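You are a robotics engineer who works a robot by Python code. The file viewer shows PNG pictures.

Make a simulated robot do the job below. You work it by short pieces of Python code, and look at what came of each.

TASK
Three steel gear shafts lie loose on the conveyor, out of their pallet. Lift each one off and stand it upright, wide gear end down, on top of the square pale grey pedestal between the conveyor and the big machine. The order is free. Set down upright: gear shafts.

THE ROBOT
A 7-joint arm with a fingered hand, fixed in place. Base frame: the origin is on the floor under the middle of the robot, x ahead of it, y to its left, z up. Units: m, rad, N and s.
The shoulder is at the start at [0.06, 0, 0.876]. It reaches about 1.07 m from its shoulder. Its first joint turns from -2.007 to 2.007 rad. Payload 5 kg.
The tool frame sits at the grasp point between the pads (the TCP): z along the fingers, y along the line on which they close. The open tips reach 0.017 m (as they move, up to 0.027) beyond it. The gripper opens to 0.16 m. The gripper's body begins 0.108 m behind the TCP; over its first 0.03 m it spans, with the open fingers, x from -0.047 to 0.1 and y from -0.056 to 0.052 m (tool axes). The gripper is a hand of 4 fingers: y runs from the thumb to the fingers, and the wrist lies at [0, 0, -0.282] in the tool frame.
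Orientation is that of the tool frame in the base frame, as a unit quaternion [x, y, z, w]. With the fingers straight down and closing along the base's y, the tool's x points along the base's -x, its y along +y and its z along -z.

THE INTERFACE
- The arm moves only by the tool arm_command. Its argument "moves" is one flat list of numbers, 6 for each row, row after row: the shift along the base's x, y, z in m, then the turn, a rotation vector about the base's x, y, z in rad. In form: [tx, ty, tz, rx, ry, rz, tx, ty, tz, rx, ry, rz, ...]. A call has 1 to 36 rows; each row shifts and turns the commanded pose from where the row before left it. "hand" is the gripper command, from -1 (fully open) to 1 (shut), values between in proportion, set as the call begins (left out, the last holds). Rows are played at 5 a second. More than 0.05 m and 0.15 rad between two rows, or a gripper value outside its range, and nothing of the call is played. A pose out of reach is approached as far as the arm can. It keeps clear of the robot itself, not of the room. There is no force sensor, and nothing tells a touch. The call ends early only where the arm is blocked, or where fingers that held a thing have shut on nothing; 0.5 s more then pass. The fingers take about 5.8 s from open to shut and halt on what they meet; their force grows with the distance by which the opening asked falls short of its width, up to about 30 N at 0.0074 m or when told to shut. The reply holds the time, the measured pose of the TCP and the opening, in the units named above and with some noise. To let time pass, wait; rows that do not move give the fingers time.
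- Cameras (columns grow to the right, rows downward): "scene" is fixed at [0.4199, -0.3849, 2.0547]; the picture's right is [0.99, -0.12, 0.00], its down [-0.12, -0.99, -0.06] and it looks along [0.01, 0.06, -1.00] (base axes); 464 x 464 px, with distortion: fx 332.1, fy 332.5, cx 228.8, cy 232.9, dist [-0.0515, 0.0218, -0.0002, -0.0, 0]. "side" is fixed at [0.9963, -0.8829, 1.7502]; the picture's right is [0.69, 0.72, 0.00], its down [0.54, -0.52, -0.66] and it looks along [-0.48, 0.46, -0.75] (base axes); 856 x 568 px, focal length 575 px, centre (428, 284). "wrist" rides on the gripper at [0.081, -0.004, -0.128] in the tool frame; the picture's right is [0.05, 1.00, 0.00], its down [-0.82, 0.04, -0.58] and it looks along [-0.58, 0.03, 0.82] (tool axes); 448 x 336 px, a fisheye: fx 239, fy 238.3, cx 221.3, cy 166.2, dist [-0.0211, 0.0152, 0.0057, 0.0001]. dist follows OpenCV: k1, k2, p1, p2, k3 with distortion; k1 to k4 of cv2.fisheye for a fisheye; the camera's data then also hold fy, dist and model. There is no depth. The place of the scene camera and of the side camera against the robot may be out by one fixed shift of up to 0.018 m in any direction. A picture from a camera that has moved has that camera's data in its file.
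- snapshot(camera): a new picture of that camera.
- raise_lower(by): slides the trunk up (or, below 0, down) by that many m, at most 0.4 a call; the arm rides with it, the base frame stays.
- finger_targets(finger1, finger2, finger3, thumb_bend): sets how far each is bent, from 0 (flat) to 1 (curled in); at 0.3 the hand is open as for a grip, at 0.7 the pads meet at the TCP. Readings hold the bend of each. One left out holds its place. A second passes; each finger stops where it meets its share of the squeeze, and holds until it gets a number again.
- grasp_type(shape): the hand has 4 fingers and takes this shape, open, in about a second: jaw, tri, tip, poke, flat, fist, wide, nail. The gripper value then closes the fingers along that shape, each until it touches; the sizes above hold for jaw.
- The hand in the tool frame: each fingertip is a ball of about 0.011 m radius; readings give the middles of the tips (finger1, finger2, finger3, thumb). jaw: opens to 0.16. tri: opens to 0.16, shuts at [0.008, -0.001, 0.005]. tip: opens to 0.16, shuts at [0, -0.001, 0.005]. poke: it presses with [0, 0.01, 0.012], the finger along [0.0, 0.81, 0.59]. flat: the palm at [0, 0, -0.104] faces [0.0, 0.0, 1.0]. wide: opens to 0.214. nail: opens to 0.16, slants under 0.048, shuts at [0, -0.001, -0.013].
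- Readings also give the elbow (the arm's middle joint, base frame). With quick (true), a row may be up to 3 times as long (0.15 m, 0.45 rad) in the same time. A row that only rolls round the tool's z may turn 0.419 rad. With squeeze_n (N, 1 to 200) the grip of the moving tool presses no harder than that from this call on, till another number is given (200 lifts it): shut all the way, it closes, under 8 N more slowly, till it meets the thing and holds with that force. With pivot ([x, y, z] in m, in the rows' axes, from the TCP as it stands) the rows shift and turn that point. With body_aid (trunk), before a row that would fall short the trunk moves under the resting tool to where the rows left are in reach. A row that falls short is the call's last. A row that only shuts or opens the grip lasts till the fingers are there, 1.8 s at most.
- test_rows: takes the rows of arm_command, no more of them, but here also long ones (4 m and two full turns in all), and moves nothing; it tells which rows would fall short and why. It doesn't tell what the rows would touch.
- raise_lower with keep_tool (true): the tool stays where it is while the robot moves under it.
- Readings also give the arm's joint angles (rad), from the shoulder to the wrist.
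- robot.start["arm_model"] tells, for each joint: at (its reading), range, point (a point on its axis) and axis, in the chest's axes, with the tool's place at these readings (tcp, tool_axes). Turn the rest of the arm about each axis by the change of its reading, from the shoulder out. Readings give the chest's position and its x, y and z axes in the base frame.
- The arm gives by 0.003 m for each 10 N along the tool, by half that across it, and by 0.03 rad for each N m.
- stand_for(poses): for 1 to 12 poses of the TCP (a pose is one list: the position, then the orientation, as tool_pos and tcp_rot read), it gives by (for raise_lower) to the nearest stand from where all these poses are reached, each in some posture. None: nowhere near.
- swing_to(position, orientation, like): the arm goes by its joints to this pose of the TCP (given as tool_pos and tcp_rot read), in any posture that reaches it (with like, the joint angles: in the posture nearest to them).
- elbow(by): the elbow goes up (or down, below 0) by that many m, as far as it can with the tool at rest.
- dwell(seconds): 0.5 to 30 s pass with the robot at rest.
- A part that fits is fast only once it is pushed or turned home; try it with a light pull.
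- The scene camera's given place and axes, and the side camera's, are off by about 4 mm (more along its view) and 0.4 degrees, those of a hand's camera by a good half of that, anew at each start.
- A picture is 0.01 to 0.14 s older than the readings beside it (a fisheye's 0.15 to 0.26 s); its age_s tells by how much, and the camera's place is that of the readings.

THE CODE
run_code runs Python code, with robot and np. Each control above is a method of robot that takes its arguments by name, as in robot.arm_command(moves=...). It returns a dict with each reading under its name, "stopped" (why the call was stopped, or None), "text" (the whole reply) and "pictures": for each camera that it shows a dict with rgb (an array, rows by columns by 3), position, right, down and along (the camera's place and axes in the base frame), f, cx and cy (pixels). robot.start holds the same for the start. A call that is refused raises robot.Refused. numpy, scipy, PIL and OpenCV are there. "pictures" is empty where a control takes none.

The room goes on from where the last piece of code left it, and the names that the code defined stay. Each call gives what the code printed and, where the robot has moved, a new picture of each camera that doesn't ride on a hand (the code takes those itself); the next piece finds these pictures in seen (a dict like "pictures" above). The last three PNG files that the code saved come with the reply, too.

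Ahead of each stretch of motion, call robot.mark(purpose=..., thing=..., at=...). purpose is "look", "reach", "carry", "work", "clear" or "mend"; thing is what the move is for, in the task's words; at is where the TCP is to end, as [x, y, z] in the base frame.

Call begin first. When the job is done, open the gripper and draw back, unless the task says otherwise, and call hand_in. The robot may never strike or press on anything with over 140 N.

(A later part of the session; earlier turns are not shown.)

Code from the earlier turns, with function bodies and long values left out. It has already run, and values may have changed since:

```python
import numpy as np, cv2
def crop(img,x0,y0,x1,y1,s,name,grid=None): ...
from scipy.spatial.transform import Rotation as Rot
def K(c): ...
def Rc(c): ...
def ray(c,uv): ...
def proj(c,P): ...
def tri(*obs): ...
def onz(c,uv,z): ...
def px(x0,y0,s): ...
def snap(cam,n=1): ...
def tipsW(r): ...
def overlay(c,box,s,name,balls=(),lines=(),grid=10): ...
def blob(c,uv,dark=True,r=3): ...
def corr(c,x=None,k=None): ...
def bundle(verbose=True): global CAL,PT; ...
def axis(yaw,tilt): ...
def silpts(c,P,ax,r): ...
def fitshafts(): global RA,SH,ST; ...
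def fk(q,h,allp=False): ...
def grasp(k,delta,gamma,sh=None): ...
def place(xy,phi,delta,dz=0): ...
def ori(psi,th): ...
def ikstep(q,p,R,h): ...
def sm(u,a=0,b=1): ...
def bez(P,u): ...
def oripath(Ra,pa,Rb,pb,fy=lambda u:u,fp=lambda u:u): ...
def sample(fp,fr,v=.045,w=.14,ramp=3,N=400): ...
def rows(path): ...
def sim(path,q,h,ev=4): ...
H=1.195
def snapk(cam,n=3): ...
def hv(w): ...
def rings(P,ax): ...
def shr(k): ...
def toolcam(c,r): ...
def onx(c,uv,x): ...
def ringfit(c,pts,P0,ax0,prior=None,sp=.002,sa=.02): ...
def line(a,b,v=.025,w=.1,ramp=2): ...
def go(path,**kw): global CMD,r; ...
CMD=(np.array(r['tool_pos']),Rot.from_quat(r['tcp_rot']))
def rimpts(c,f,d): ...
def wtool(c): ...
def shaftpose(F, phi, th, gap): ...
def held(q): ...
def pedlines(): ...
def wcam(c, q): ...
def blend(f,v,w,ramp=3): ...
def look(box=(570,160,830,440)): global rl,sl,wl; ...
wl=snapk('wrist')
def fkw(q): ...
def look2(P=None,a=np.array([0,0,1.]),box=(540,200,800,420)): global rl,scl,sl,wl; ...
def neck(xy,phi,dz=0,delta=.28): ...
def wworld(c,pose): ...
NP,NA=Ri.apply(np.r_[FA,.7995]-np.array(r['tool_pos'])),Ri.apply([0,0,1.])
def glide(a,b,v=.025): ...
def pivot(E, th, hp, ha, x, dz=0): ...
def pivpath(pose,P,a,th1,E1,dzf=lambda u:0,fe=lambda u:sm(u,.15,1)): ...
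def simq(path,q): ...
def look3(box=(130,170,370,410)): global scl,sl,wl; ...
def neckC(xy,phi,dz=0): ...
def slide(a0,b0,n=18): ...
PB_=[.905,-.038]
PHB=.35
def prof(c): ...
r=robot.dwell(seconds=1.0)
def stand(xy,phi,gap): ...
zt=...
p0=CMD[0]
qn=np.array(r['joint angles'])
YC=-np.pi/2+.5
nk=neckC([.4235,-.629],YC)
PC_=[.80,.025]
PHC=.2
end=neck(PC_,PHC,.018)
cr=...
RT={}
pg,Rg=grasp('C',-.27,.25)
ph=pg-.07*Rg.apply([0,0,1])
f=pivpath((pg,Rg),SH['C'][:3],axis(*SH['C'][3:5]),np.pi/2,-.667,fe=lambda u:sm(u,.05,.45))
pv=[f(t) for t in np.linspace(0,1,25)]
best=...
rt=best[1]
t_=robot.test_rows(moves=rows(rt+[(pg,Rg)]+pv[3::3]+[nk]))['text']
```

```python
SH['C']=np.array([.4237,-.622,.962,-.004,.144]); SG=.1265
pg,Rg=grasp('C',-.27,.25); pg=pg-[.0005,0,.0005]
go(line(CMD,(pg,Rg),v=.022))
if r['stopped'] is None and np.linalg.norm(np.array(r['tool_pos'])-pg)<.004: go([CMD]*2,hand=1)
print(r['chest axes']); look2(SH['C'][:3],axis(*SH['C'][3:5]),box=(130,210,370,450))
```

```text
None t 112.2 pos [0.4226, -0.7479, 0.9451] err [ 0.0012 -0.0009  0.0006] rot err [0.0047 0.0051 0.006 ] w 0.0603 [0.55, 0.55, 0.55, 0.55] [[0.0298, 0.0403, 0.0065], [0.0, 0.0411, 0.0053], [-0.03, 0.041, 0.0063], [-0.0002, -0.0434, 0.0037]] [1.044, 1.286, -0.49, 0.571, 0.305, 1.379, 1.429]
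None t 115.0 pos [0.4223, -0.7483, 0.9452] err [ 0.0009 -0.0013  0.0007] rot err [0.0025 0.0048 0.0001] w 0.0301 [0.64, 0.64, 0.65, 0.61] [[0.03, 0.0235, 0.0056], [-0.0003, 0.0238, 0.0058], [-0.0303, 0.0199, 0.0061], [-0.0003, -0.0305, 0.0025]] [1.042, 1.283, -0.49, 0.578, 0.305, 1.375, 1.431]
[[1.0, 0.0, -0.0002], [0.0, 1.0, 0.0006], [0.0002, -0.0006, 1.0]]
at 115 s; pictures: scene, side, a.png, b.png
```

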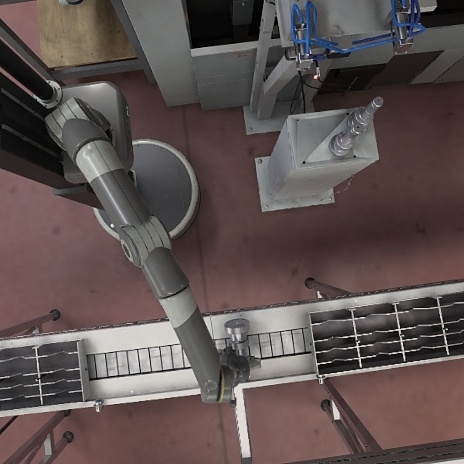

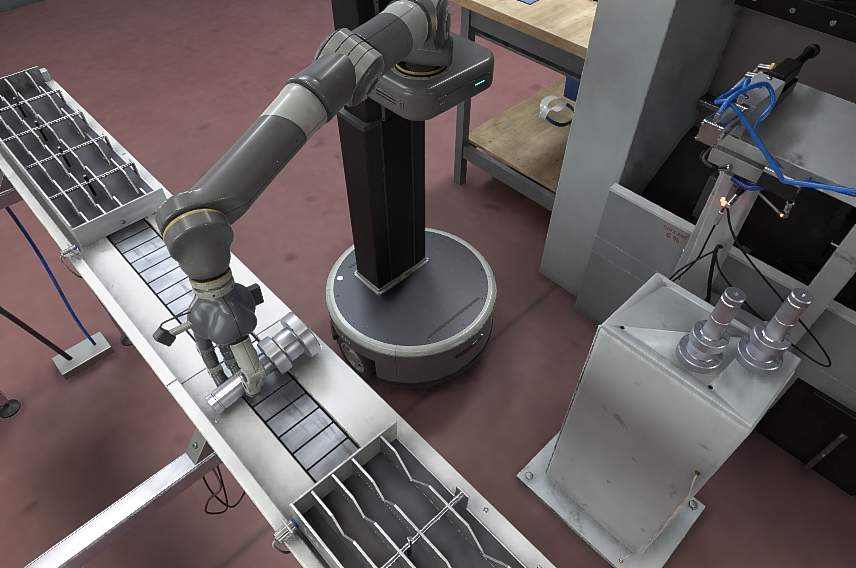

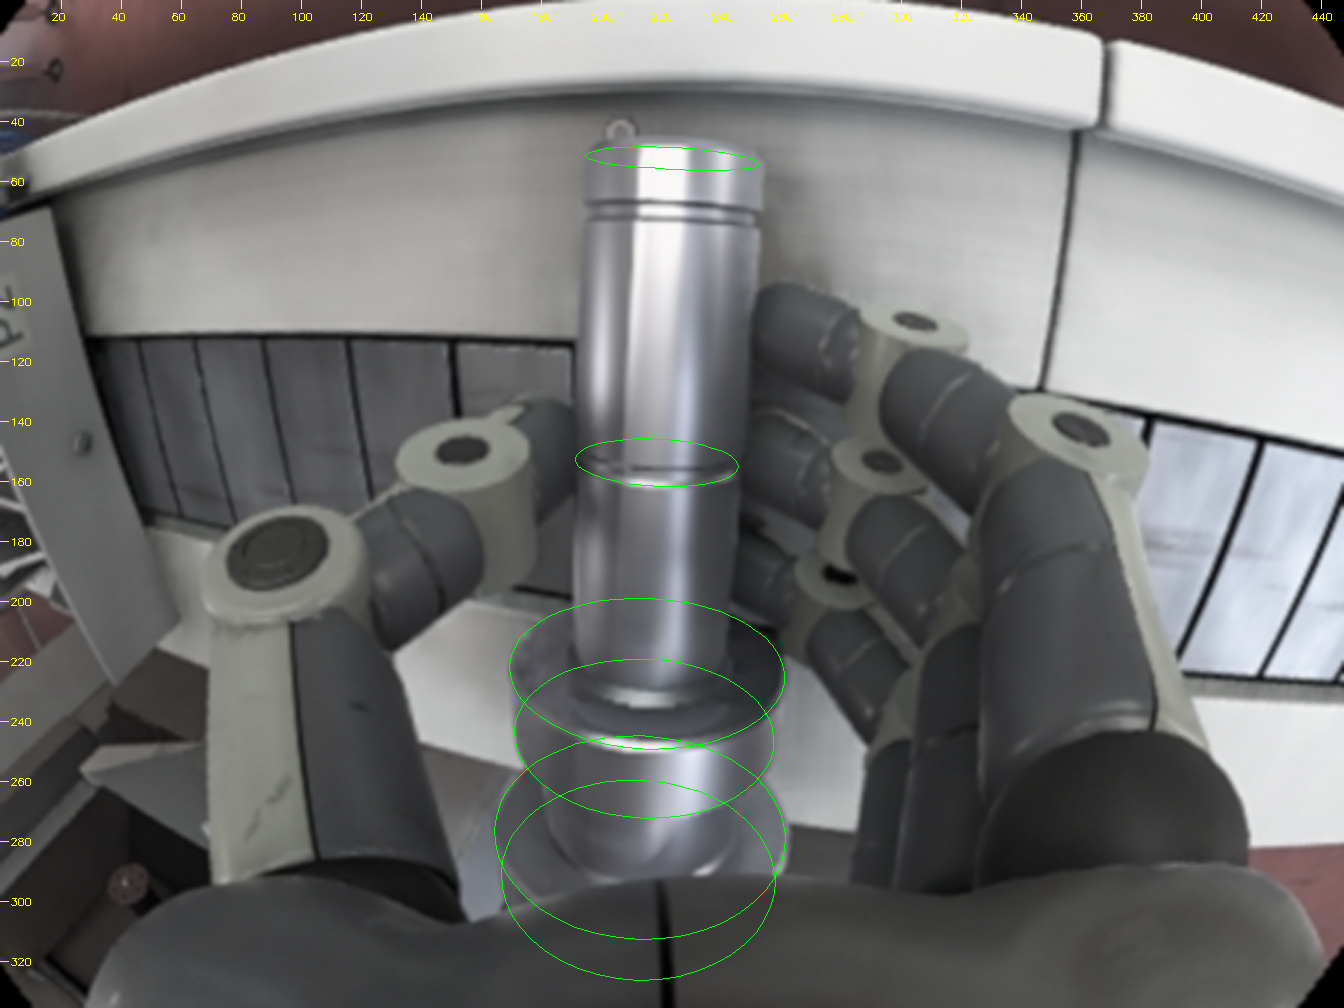

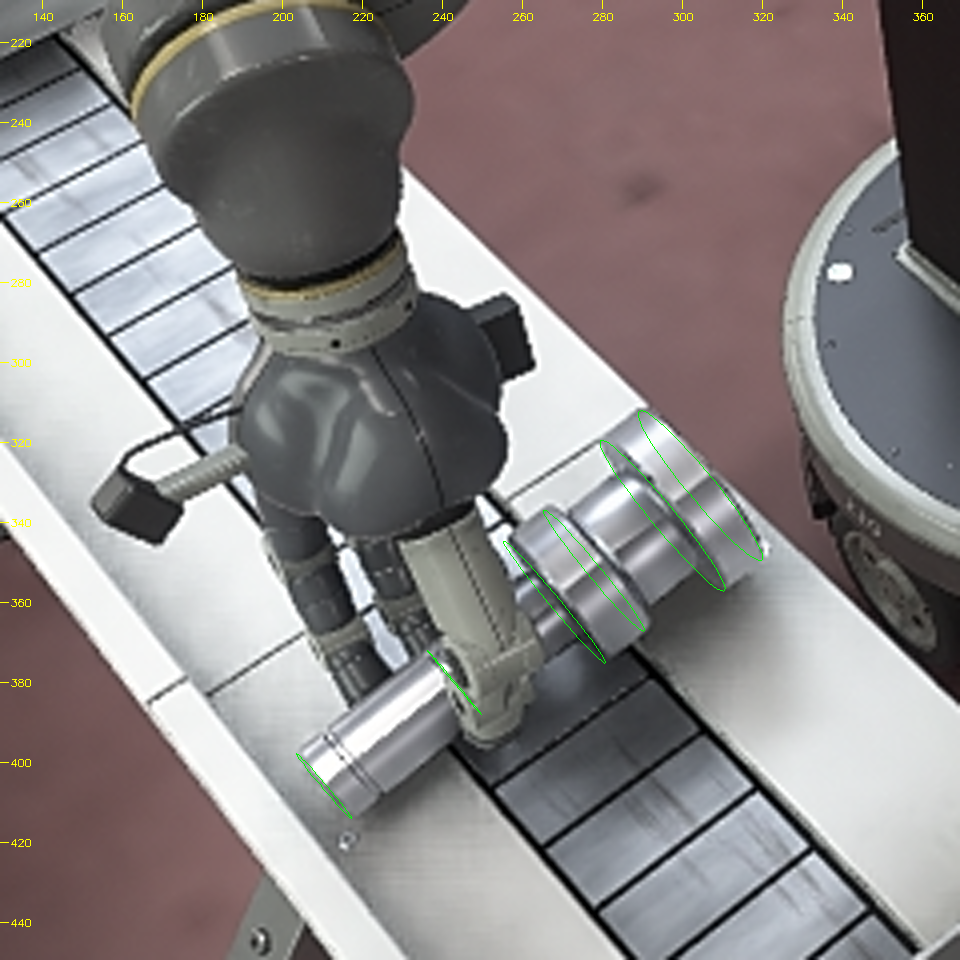

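```python
pm=(np.array(r['tool_pos'])+CMD[0])/2
HP,HA=CMD[1].inv().apply(SH['C'][:3]+[0,-.0005,0]-pm),CMD[1].inv().apply(axis(*SH['C'][3:5])); print(HP,HA)
robot.mark(purpose='work',thing='right gear shaft',at=[.423,-.624,1.045])
f=pivpath(CMD,SH['C'][:3],axis(*SH['C'][3:5]),.62,-.667,dzf=lambda t:.004*sm(t,0,.15),fe=lambda u:sm(u,.1,1))
go(blend(f,.012,.07,ramp=2)); print(r['chest axes']); look3((150,190,390,430))
```

```text
[-0.1221 -0.0011 -0.0324] [0.9638 0.     0.2667]
None t 118.0 pos [0.4231, -0.744, 1.0299] err [0.0015 0.001  0.0003] rot err [-0.008  -0.0026 -0.0064] w 0.0287 [0.64, 0.64, 0.65, 0.61] [[0.03, 0.0235, 0.0056], [0.0, 0.0236, 0.0067], [-0.0298, 0.0209, 0.0069], [0.0, -0.0296, 0.003]] [0.915, 0.775, -0.202, 1.58, 0.738, -0.159, 1.417]
[[1.0, 0.0, -0.0005], [0.0, 1.0, 0.0013], [0.0005, -0.0013, 1.0]]
held [ 0.4257 -0.6424  0.9549] [-0.01   -0.8092  0.5875] rim [ 0.4254 -0.6669  0.9211]
at 118 s; pictures: scene, side, a.png, b.png
```

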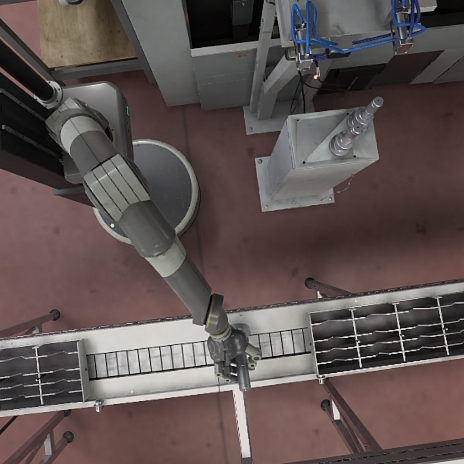

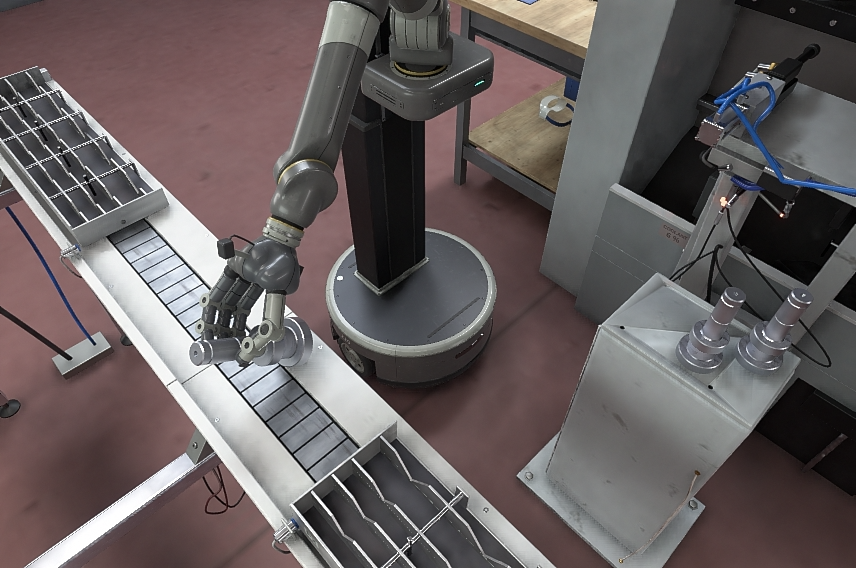

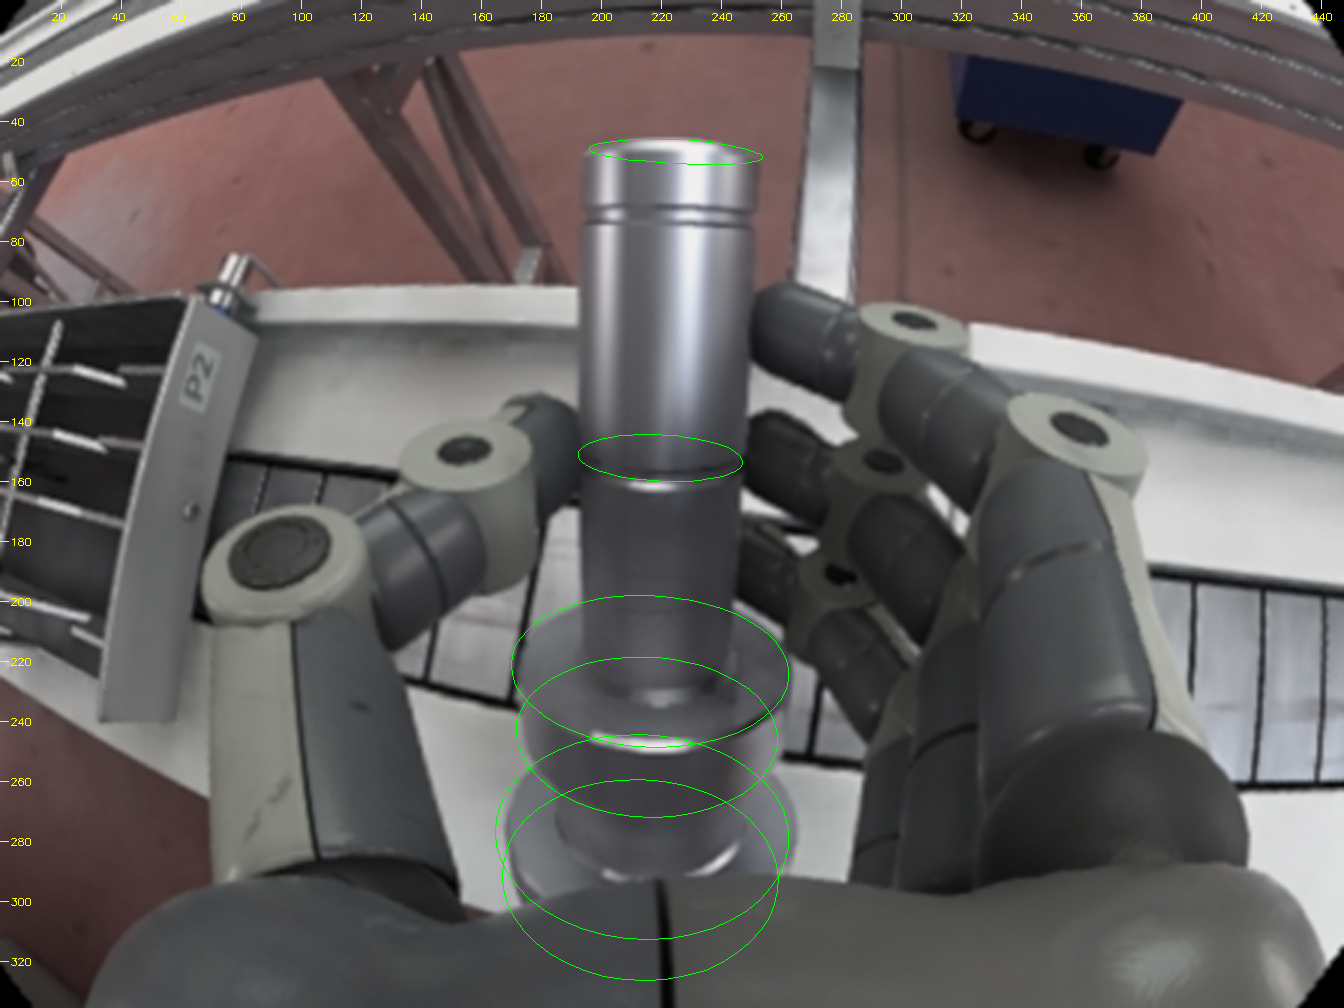

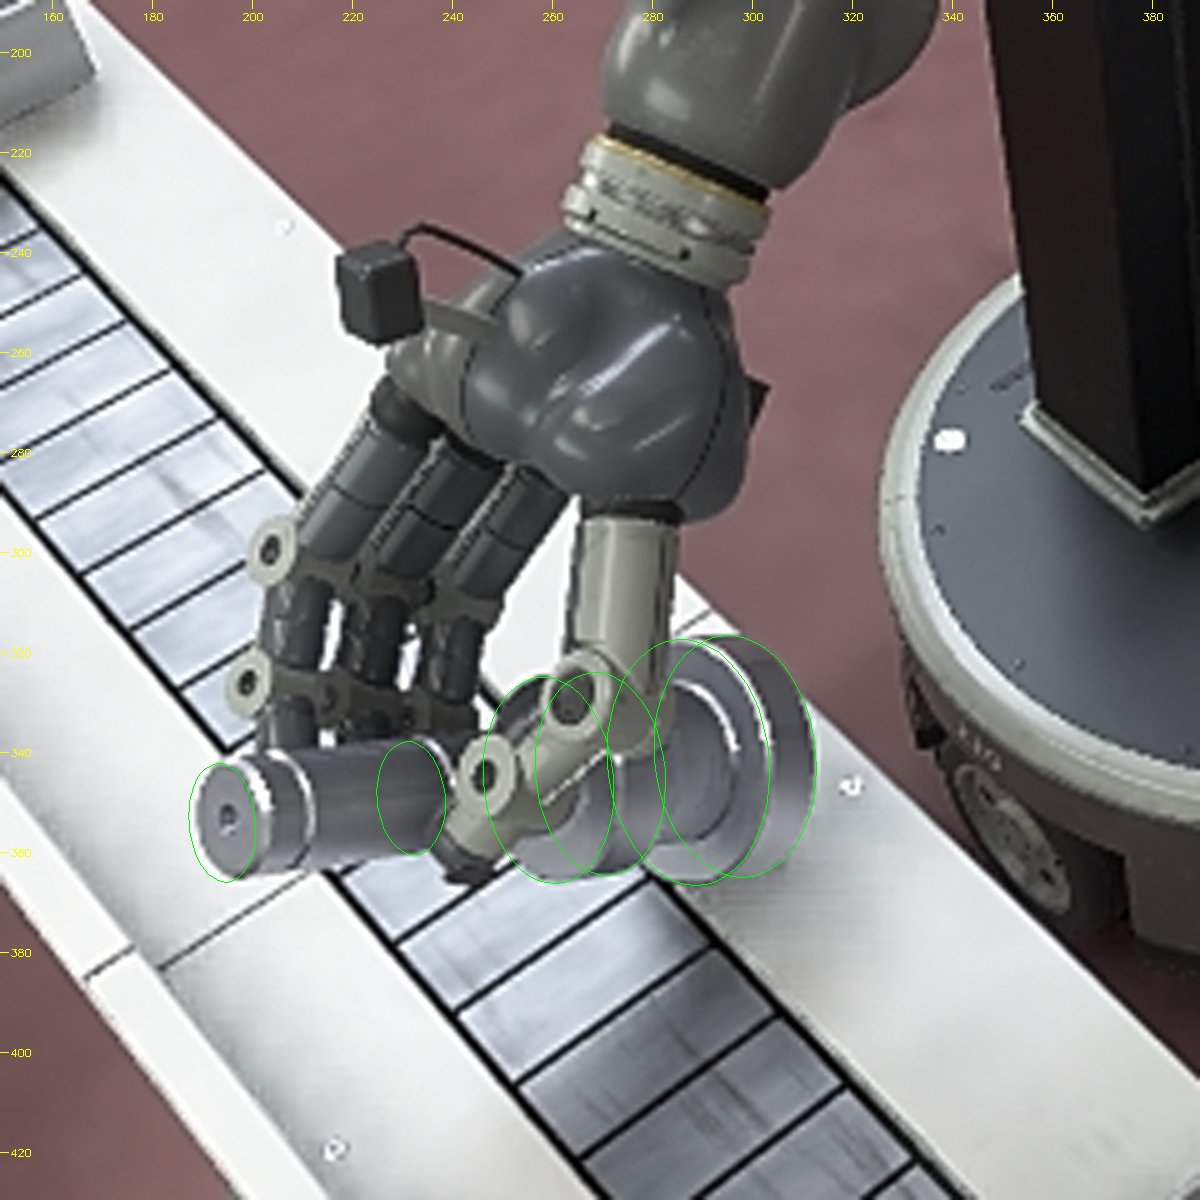

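```python
Pc,ac=CMD[0]+CMD[1].apply(HP),CMD[1].apply(HA)
f=pivpath(CMD,Pc,ac,np.pi/2,None,dzf=lambda t:-.008*sm(t,0,.45))
pa=blend(f,.012,.065,ramp=3); t_=robot.test_rows(moves=rows(pa))['text']; print(len(pa)-1,t_)
if t_.startswith('every'): go(pa); print(r['chest axes'],r['elbow']); look3((180,170,420,410))
```

```text
18 every row is in reach
fingertips at the last pose, as now bent (base frame): [[0.399, -0.628, 1.071], [0.402, -0.637, 1.042], [0.405, -0.644, 1.013], [0.451, -0.62, 1.041]]
None t 121.8 pos [0.421, -0.6273, 1.0456] err [-0.0011 -0.003   0.0059] rot err [-0.004  -0.0076 -0.0002] w 0.0292 [0.64, 0.64, 0.65, 0.61] [[0.03, 0.0235, 0.0056], [-0.0004, 0.0229, 0.0062], [-0.0302, 0.0204, 0.0075], [0.0, -0.0296, 0.003]] [0.843, 1.068, -0.047, 1.89, 1.147, -2.047, 2.22]
[[1.0, -0.0006, -0.0001], [0.0006, 1.0, 0.0007], [0.0001, -0.0007, 1.0]] [0.2968, -0.2668, 1.3491]
held [ 0.4233 -0.6288  0.9193] [-0.0076  0.004   1.    ] rim [ 0.3864 -0.6093  0.919 ]
at 122 s; pictures: scene, side, a.png, b.png
```

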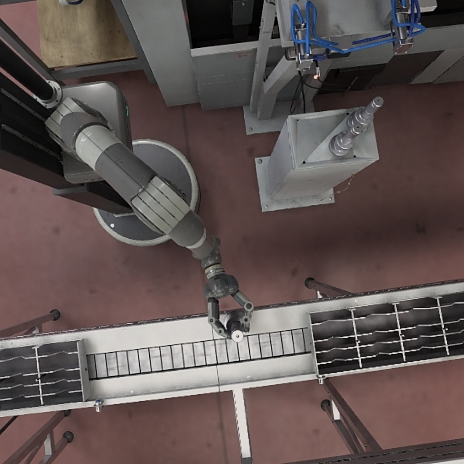

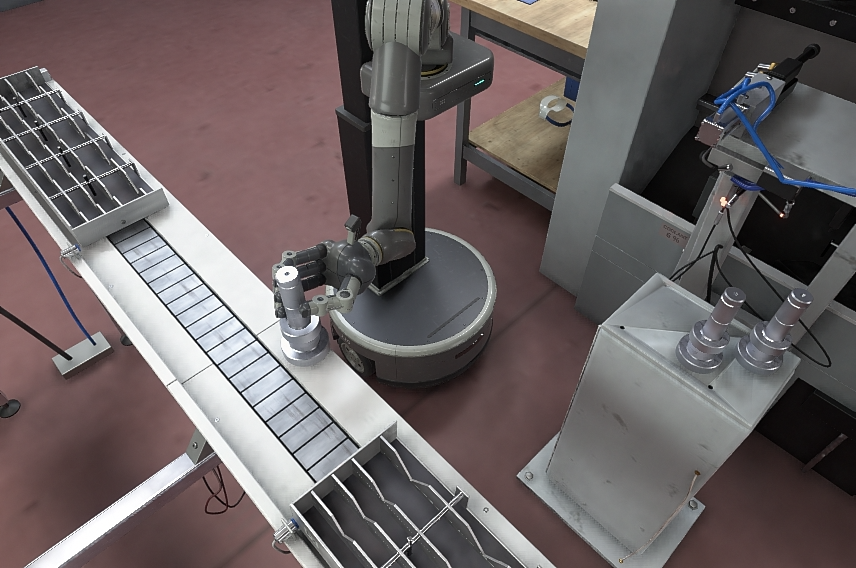

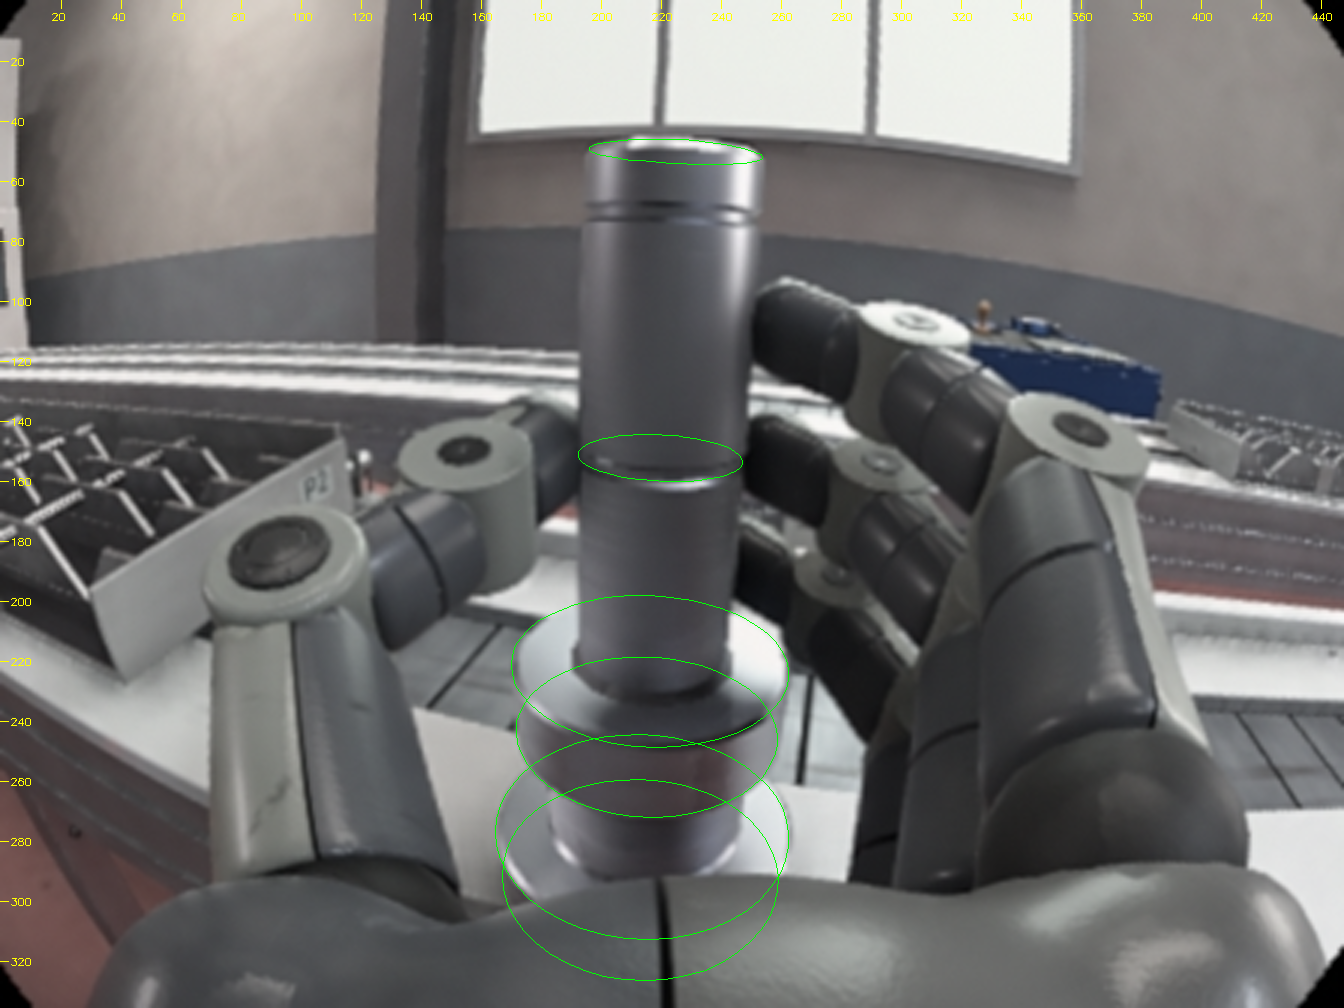

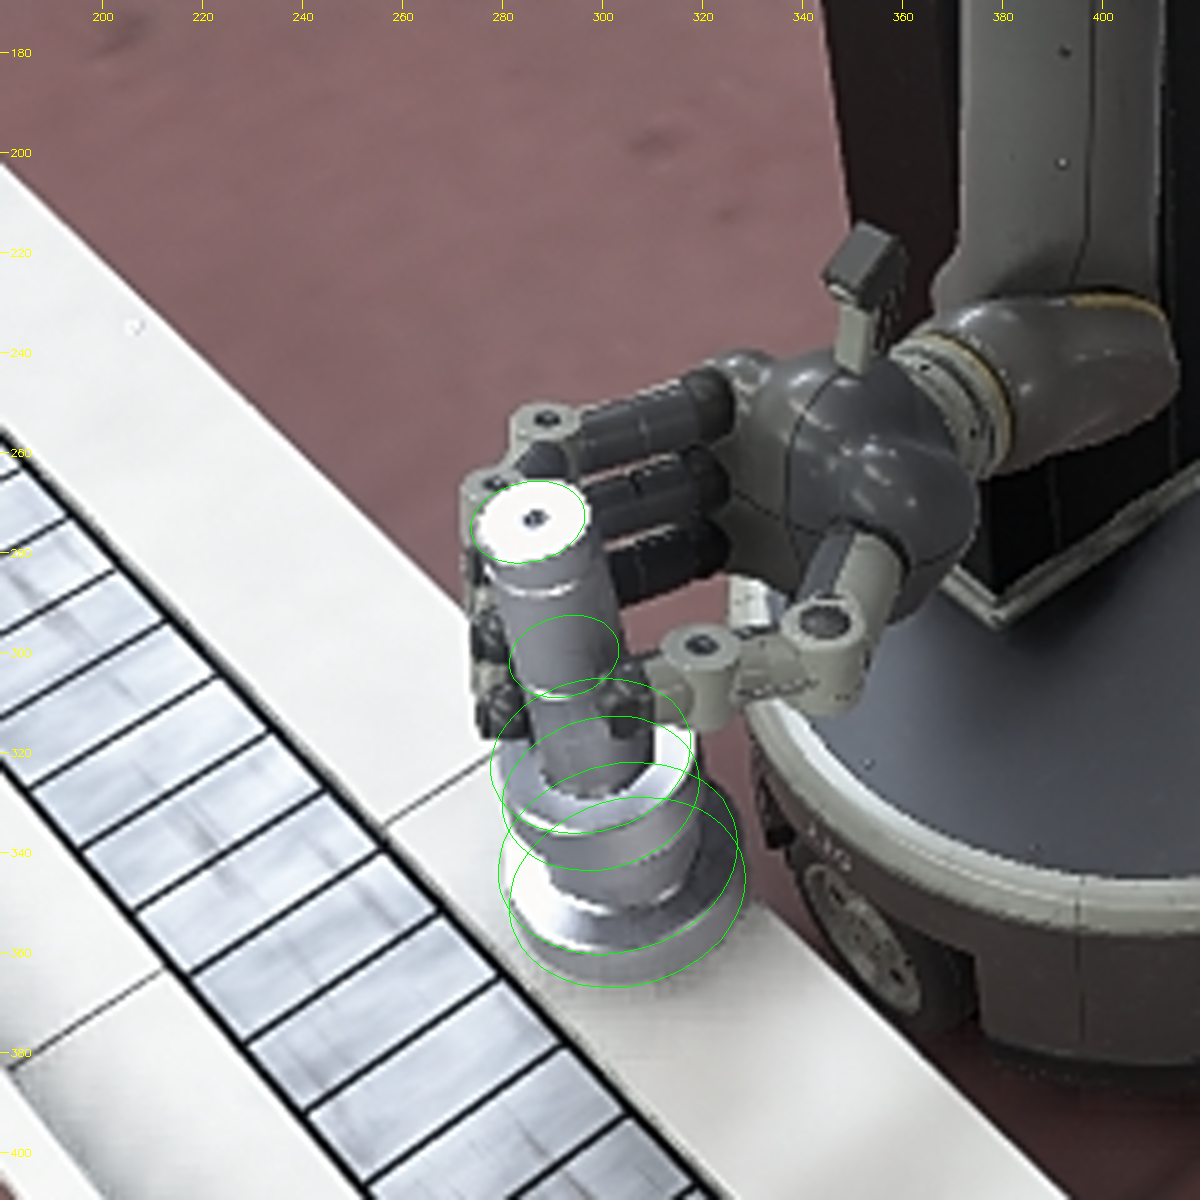

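```python
FC=np.array([.4222,-.6283]); nk=neckC(FC,YC,-.0003); pa=slide(CMD,nk); t_=robot.test_rows(moves=rows(pa))['text']; print(t_)
robot.mark(purpose='reach',thing='right gear shaft',at=nk[0].tolist())
if t_.startswith('every'): go(pa,hand=hv(.1)); look2(np.r_[FC,.917],box=(190,190,430,430)); print(prof(wl))
```

```text
every row is in reach
fingertips at the last pose, as now bent (base frame): [[0.407, -0.65, 0.99], [0.403, -0.643, 0.961], [0.402, -0.635, 0.932], [0.447, -0.615, 0.962]]
None t 126.9 pos [0.4201, -0.6261, 0.9641] err [0.0001 0.0002 0.0018] rot err [-0.0037 -0.0038 -0.0024] w 0.0972 [0.45, 0.45, 0.45, 0.46] [[0.0295, 0.0593, 0.0059], [0.0002, 0.0603, 0.006], [-0.0298, 0.0594, 0.0079], [0.0001, -0.0617, 0.0045]] [0.92, 0.878, -0.127, 2.035, 0.393, -1.243, 2.007]
[ 47.85 227.99]
at 127 s; pictures: scene, side, a.png, b.png
```

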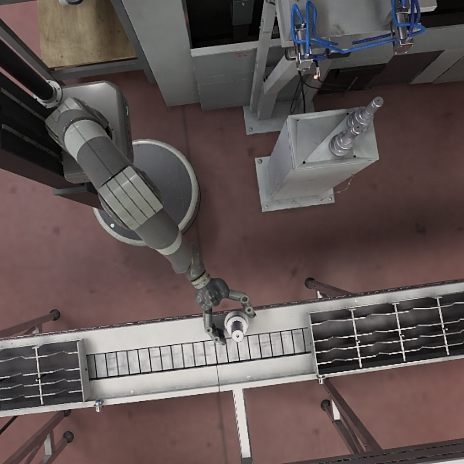

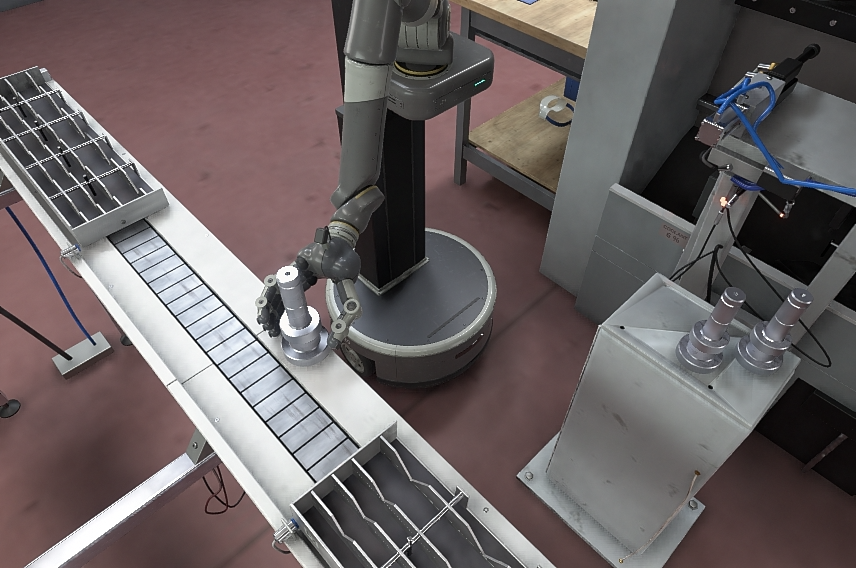

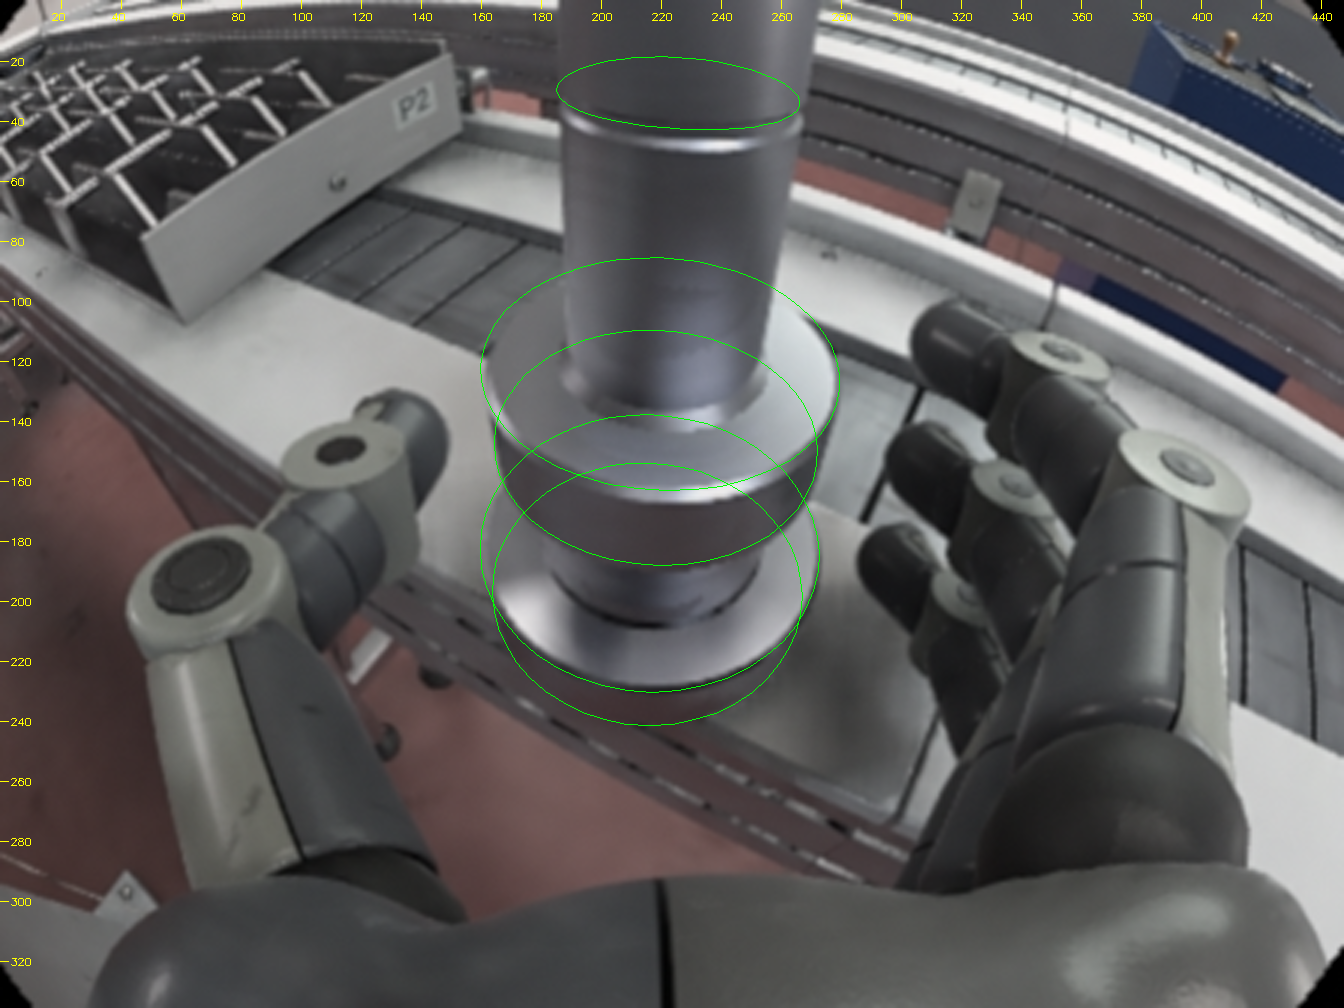

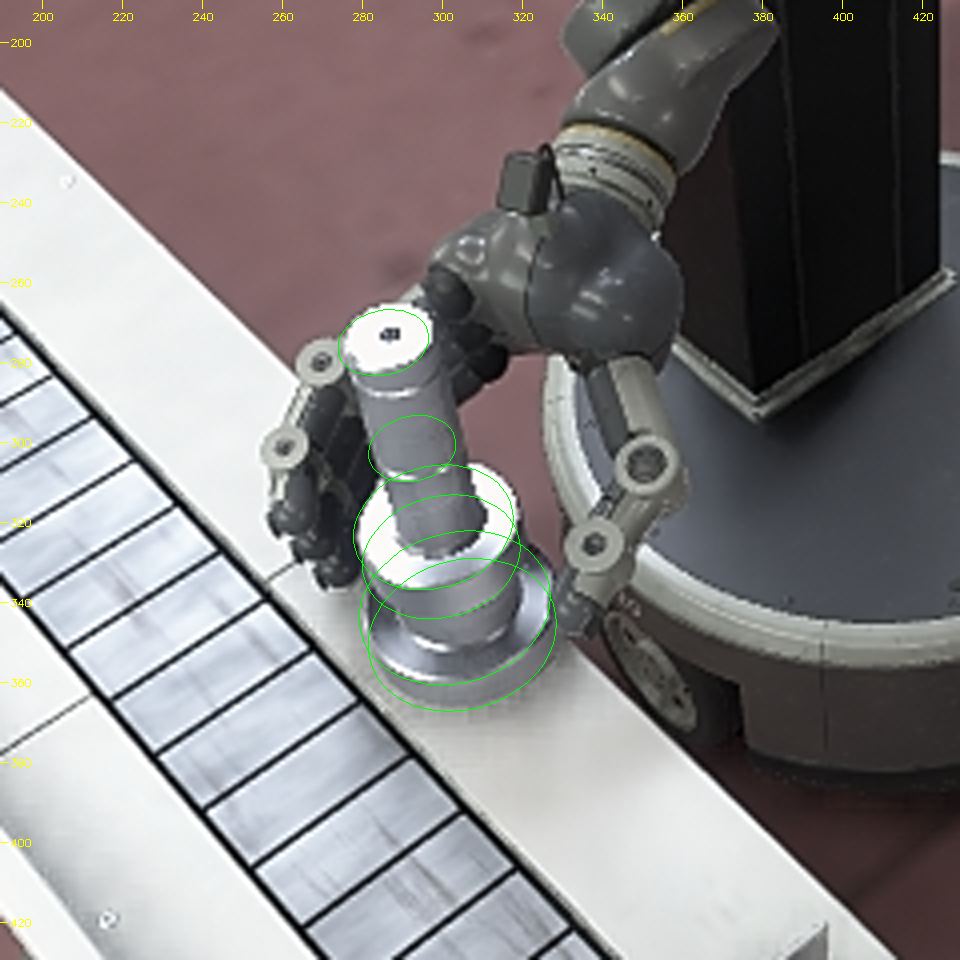

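```python
g_=(CMD[0]-[0,0,.002],CMD[1])
go([CMD]+[g_]*13,hand=1); ft=np.array(r['fingertips']); print('span',ft[1,1]-ft[3,1]); print(prof(snapk('wrist',1)))
if ft[1,1]-ft[3,1]<.073:
    robot.mark(purpose='carry',thing='right gear shaft',at=neck(PC_,PHC,-.002)[0].tolist())
    go(line(CMD,(CMD[0]+[0,0,.02],CMD[1]),v=.005,ramp=1)); print(r['chest axes'])
Rr=Rot.from_quat(r['tcp_rot']); look2(np.array(r['tool_pos'])+Rr.apply(NP),Rr.apply(NA),box=(190,190,430,430)); print(prof(wl))
```

```text
None t 130.0 pos [0.4218, -0.6273, 0.9617] err [ 0.0018 -0.001   0.0014] rot err [-0.0037 -0.0038 -0.0024] w 0.0546 [0.57, 0.59, 0.51, 0.57] [[0.0299, 0.0365, 0.0063], [-0.0001, 0.0322, 0.0061], [-0.0304, 0.048, 0.006], [0.0001, -0.0381, 0.0034]] [0.918, 0.883, -0.127, 2.03, 0.396, -1.246, 2.005]
span 0.0703
[ 34.97 225.5 ]
None t 131.6 pos [0.4216, -0.6263, 0.9808] err [0.0016 0.     0.0005] rot err [ 0.0042  0.0017 -0.005 ] w 0.0543 [0.56, 0.59, 0.52, 0.57] [[0.0298, 0.0379, 0.0052], [-0.0001, 0.0322, 0.0061], [-0.0296, 0.0475, 0.0068], [0.0001, -0.0381, 0.0034]] [0.913, 0.827, -0.133, 2.056, 0.375, -1.197, 1.99]
[[1.0, -0.0001, -0.001], [0.0001, 1.0, 0.0015], [0.001, -0.0015, 1.0]]
[ 48.28 226.84]
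at 132 s; pictures: scene, side, a.png, b.png
```

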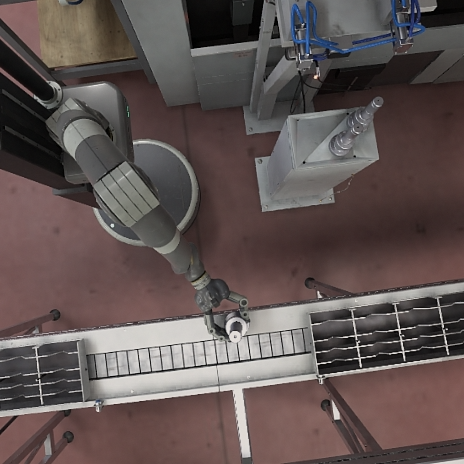

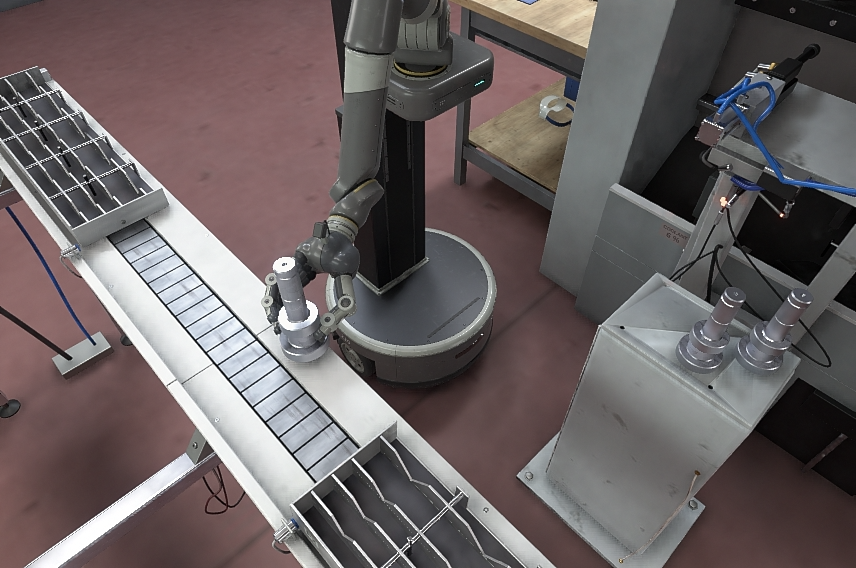

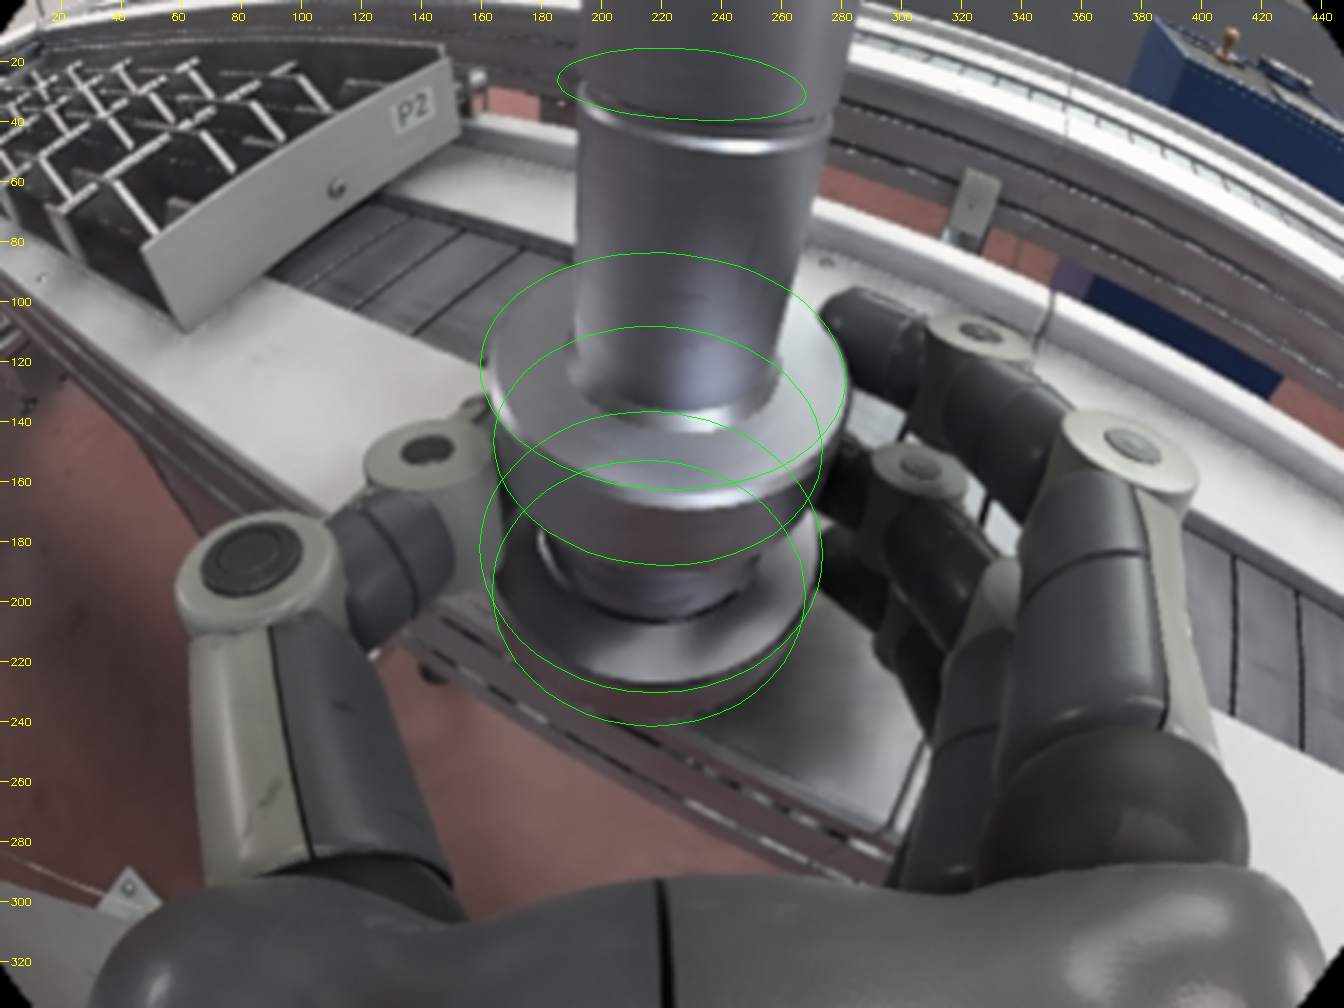

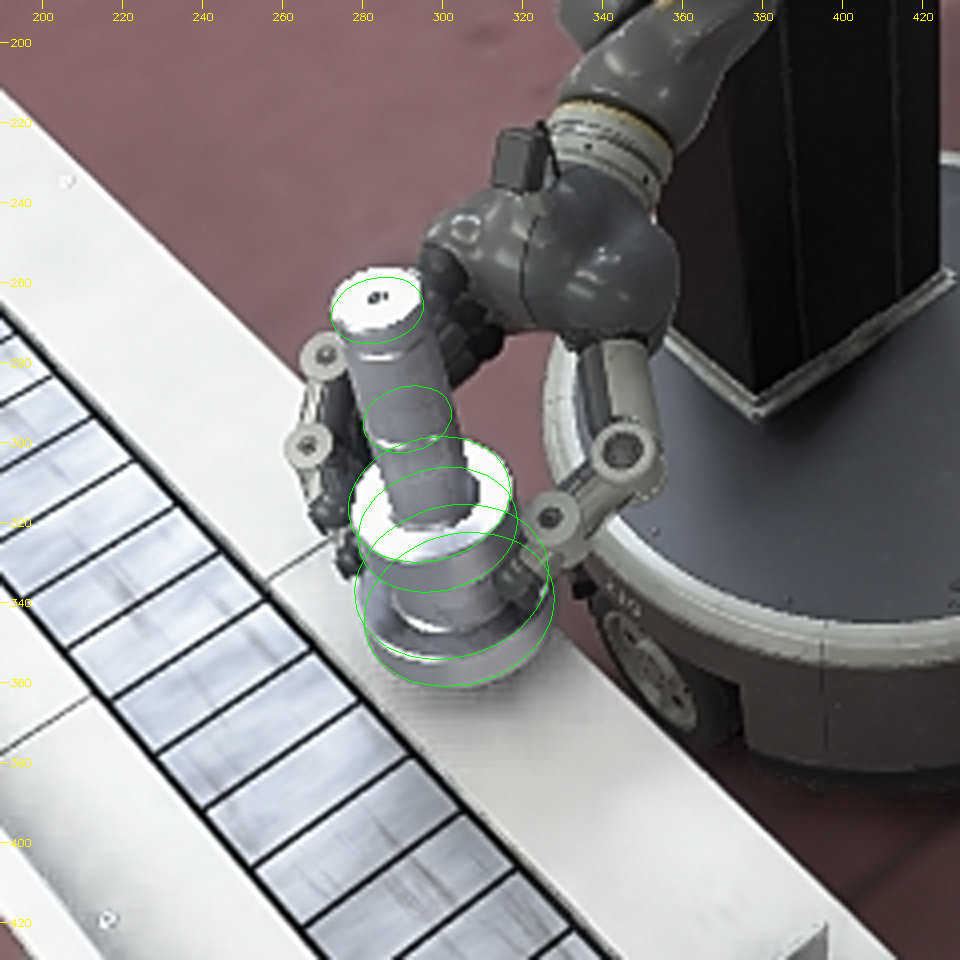

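```python
HP,HA=np.array([-.0440,-.002,.0165]),np.array([.95,.026,-.314]); HA/=np.linalg.norm(HA)
PC_=[.80,.025]; PHC=.05
end=stand(PC_,PHC,.016); p0=CMD[0]
cr=sample(lambda u:bez([p0,p0+[.02,.11,.03],[.66,-.36,.98],end[0]+[-.08,-.09,.07],end[0]],u),oripath(CMD[1],(YC,.28),end[1],(PHC,.319),fy=lambda u:sm(u),fp=lambda u:sm(u,0,.2)),v=.034,w=.1,ramp=6)
Q=simq(cr,np.array(r['joint angles'])); print(len(cr)-1,np.round(Q[-1],2),np.abs(np.diff(Q,axis=0)).max(),fk(Q[-1],H,True)[2][3])
print('to B',min(np.linalg.norm(p[:2]-PB_) for p,R in cr),min(np.linalg.norm((p+R.apply([0,.06,.017]))[:2]-PB_) for p,R in cr))
t_=robot.test_rows(moves=rows(cr))['text']; print(t_)
if t_.startswith('every'):
    go(cr); print(r['chest axes'],r['elbow']); look3((600,200,840,430)); print(prof(wl))
```

```text
29 [ 0.18  1.13  0.23  1.86  0.29 -1.26  1.68] 0.04533318256319996 [ 0.422  -0.0572  1.3252]
to B 0.12357080629060356 0.08773862938522017
every row is in reach
fingertips at the last pose, as now bent (base frame): [[0.815, -0.013, 0.892], [0.805, -0.008, 0.863], [0.798, -0.024, 0.835], [0.8, 0.062, 0.862]]
None t 138.5 pos [0.7973, 0.0234, 0.8648] err [-0.0009 -0.0007  0.0013] rot err [ 0.0007  0.0068 -0.0016] w 0.0542 [0.56, 0.59, 0.52, 0.57] [[0.0298, 0.0379, 0.0052], [-0.0001, 0.0322, 0.0061], [-0.0296, 0.0475, 0.0068], [0.0001, -0.0381, 0.0034]] [0.188, 1.119, 0.237, 1.871, 0.291, -1.253, 1.677]
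[[1.0, 0.0, -0.0022], [0.0, 1.0, -0.0001], [0.0022, 0.0001, 1.0]] [0.4217, -0.0558, 1.33]
held [0.7988 0.0243 0.8178] [ 0.0068 -0.0007  1.    ] rim [0.8404 0.0203 0.8175]
[ 47.88 228.88]
at 138 s; pictures: scene, side, a.png, b.png
```

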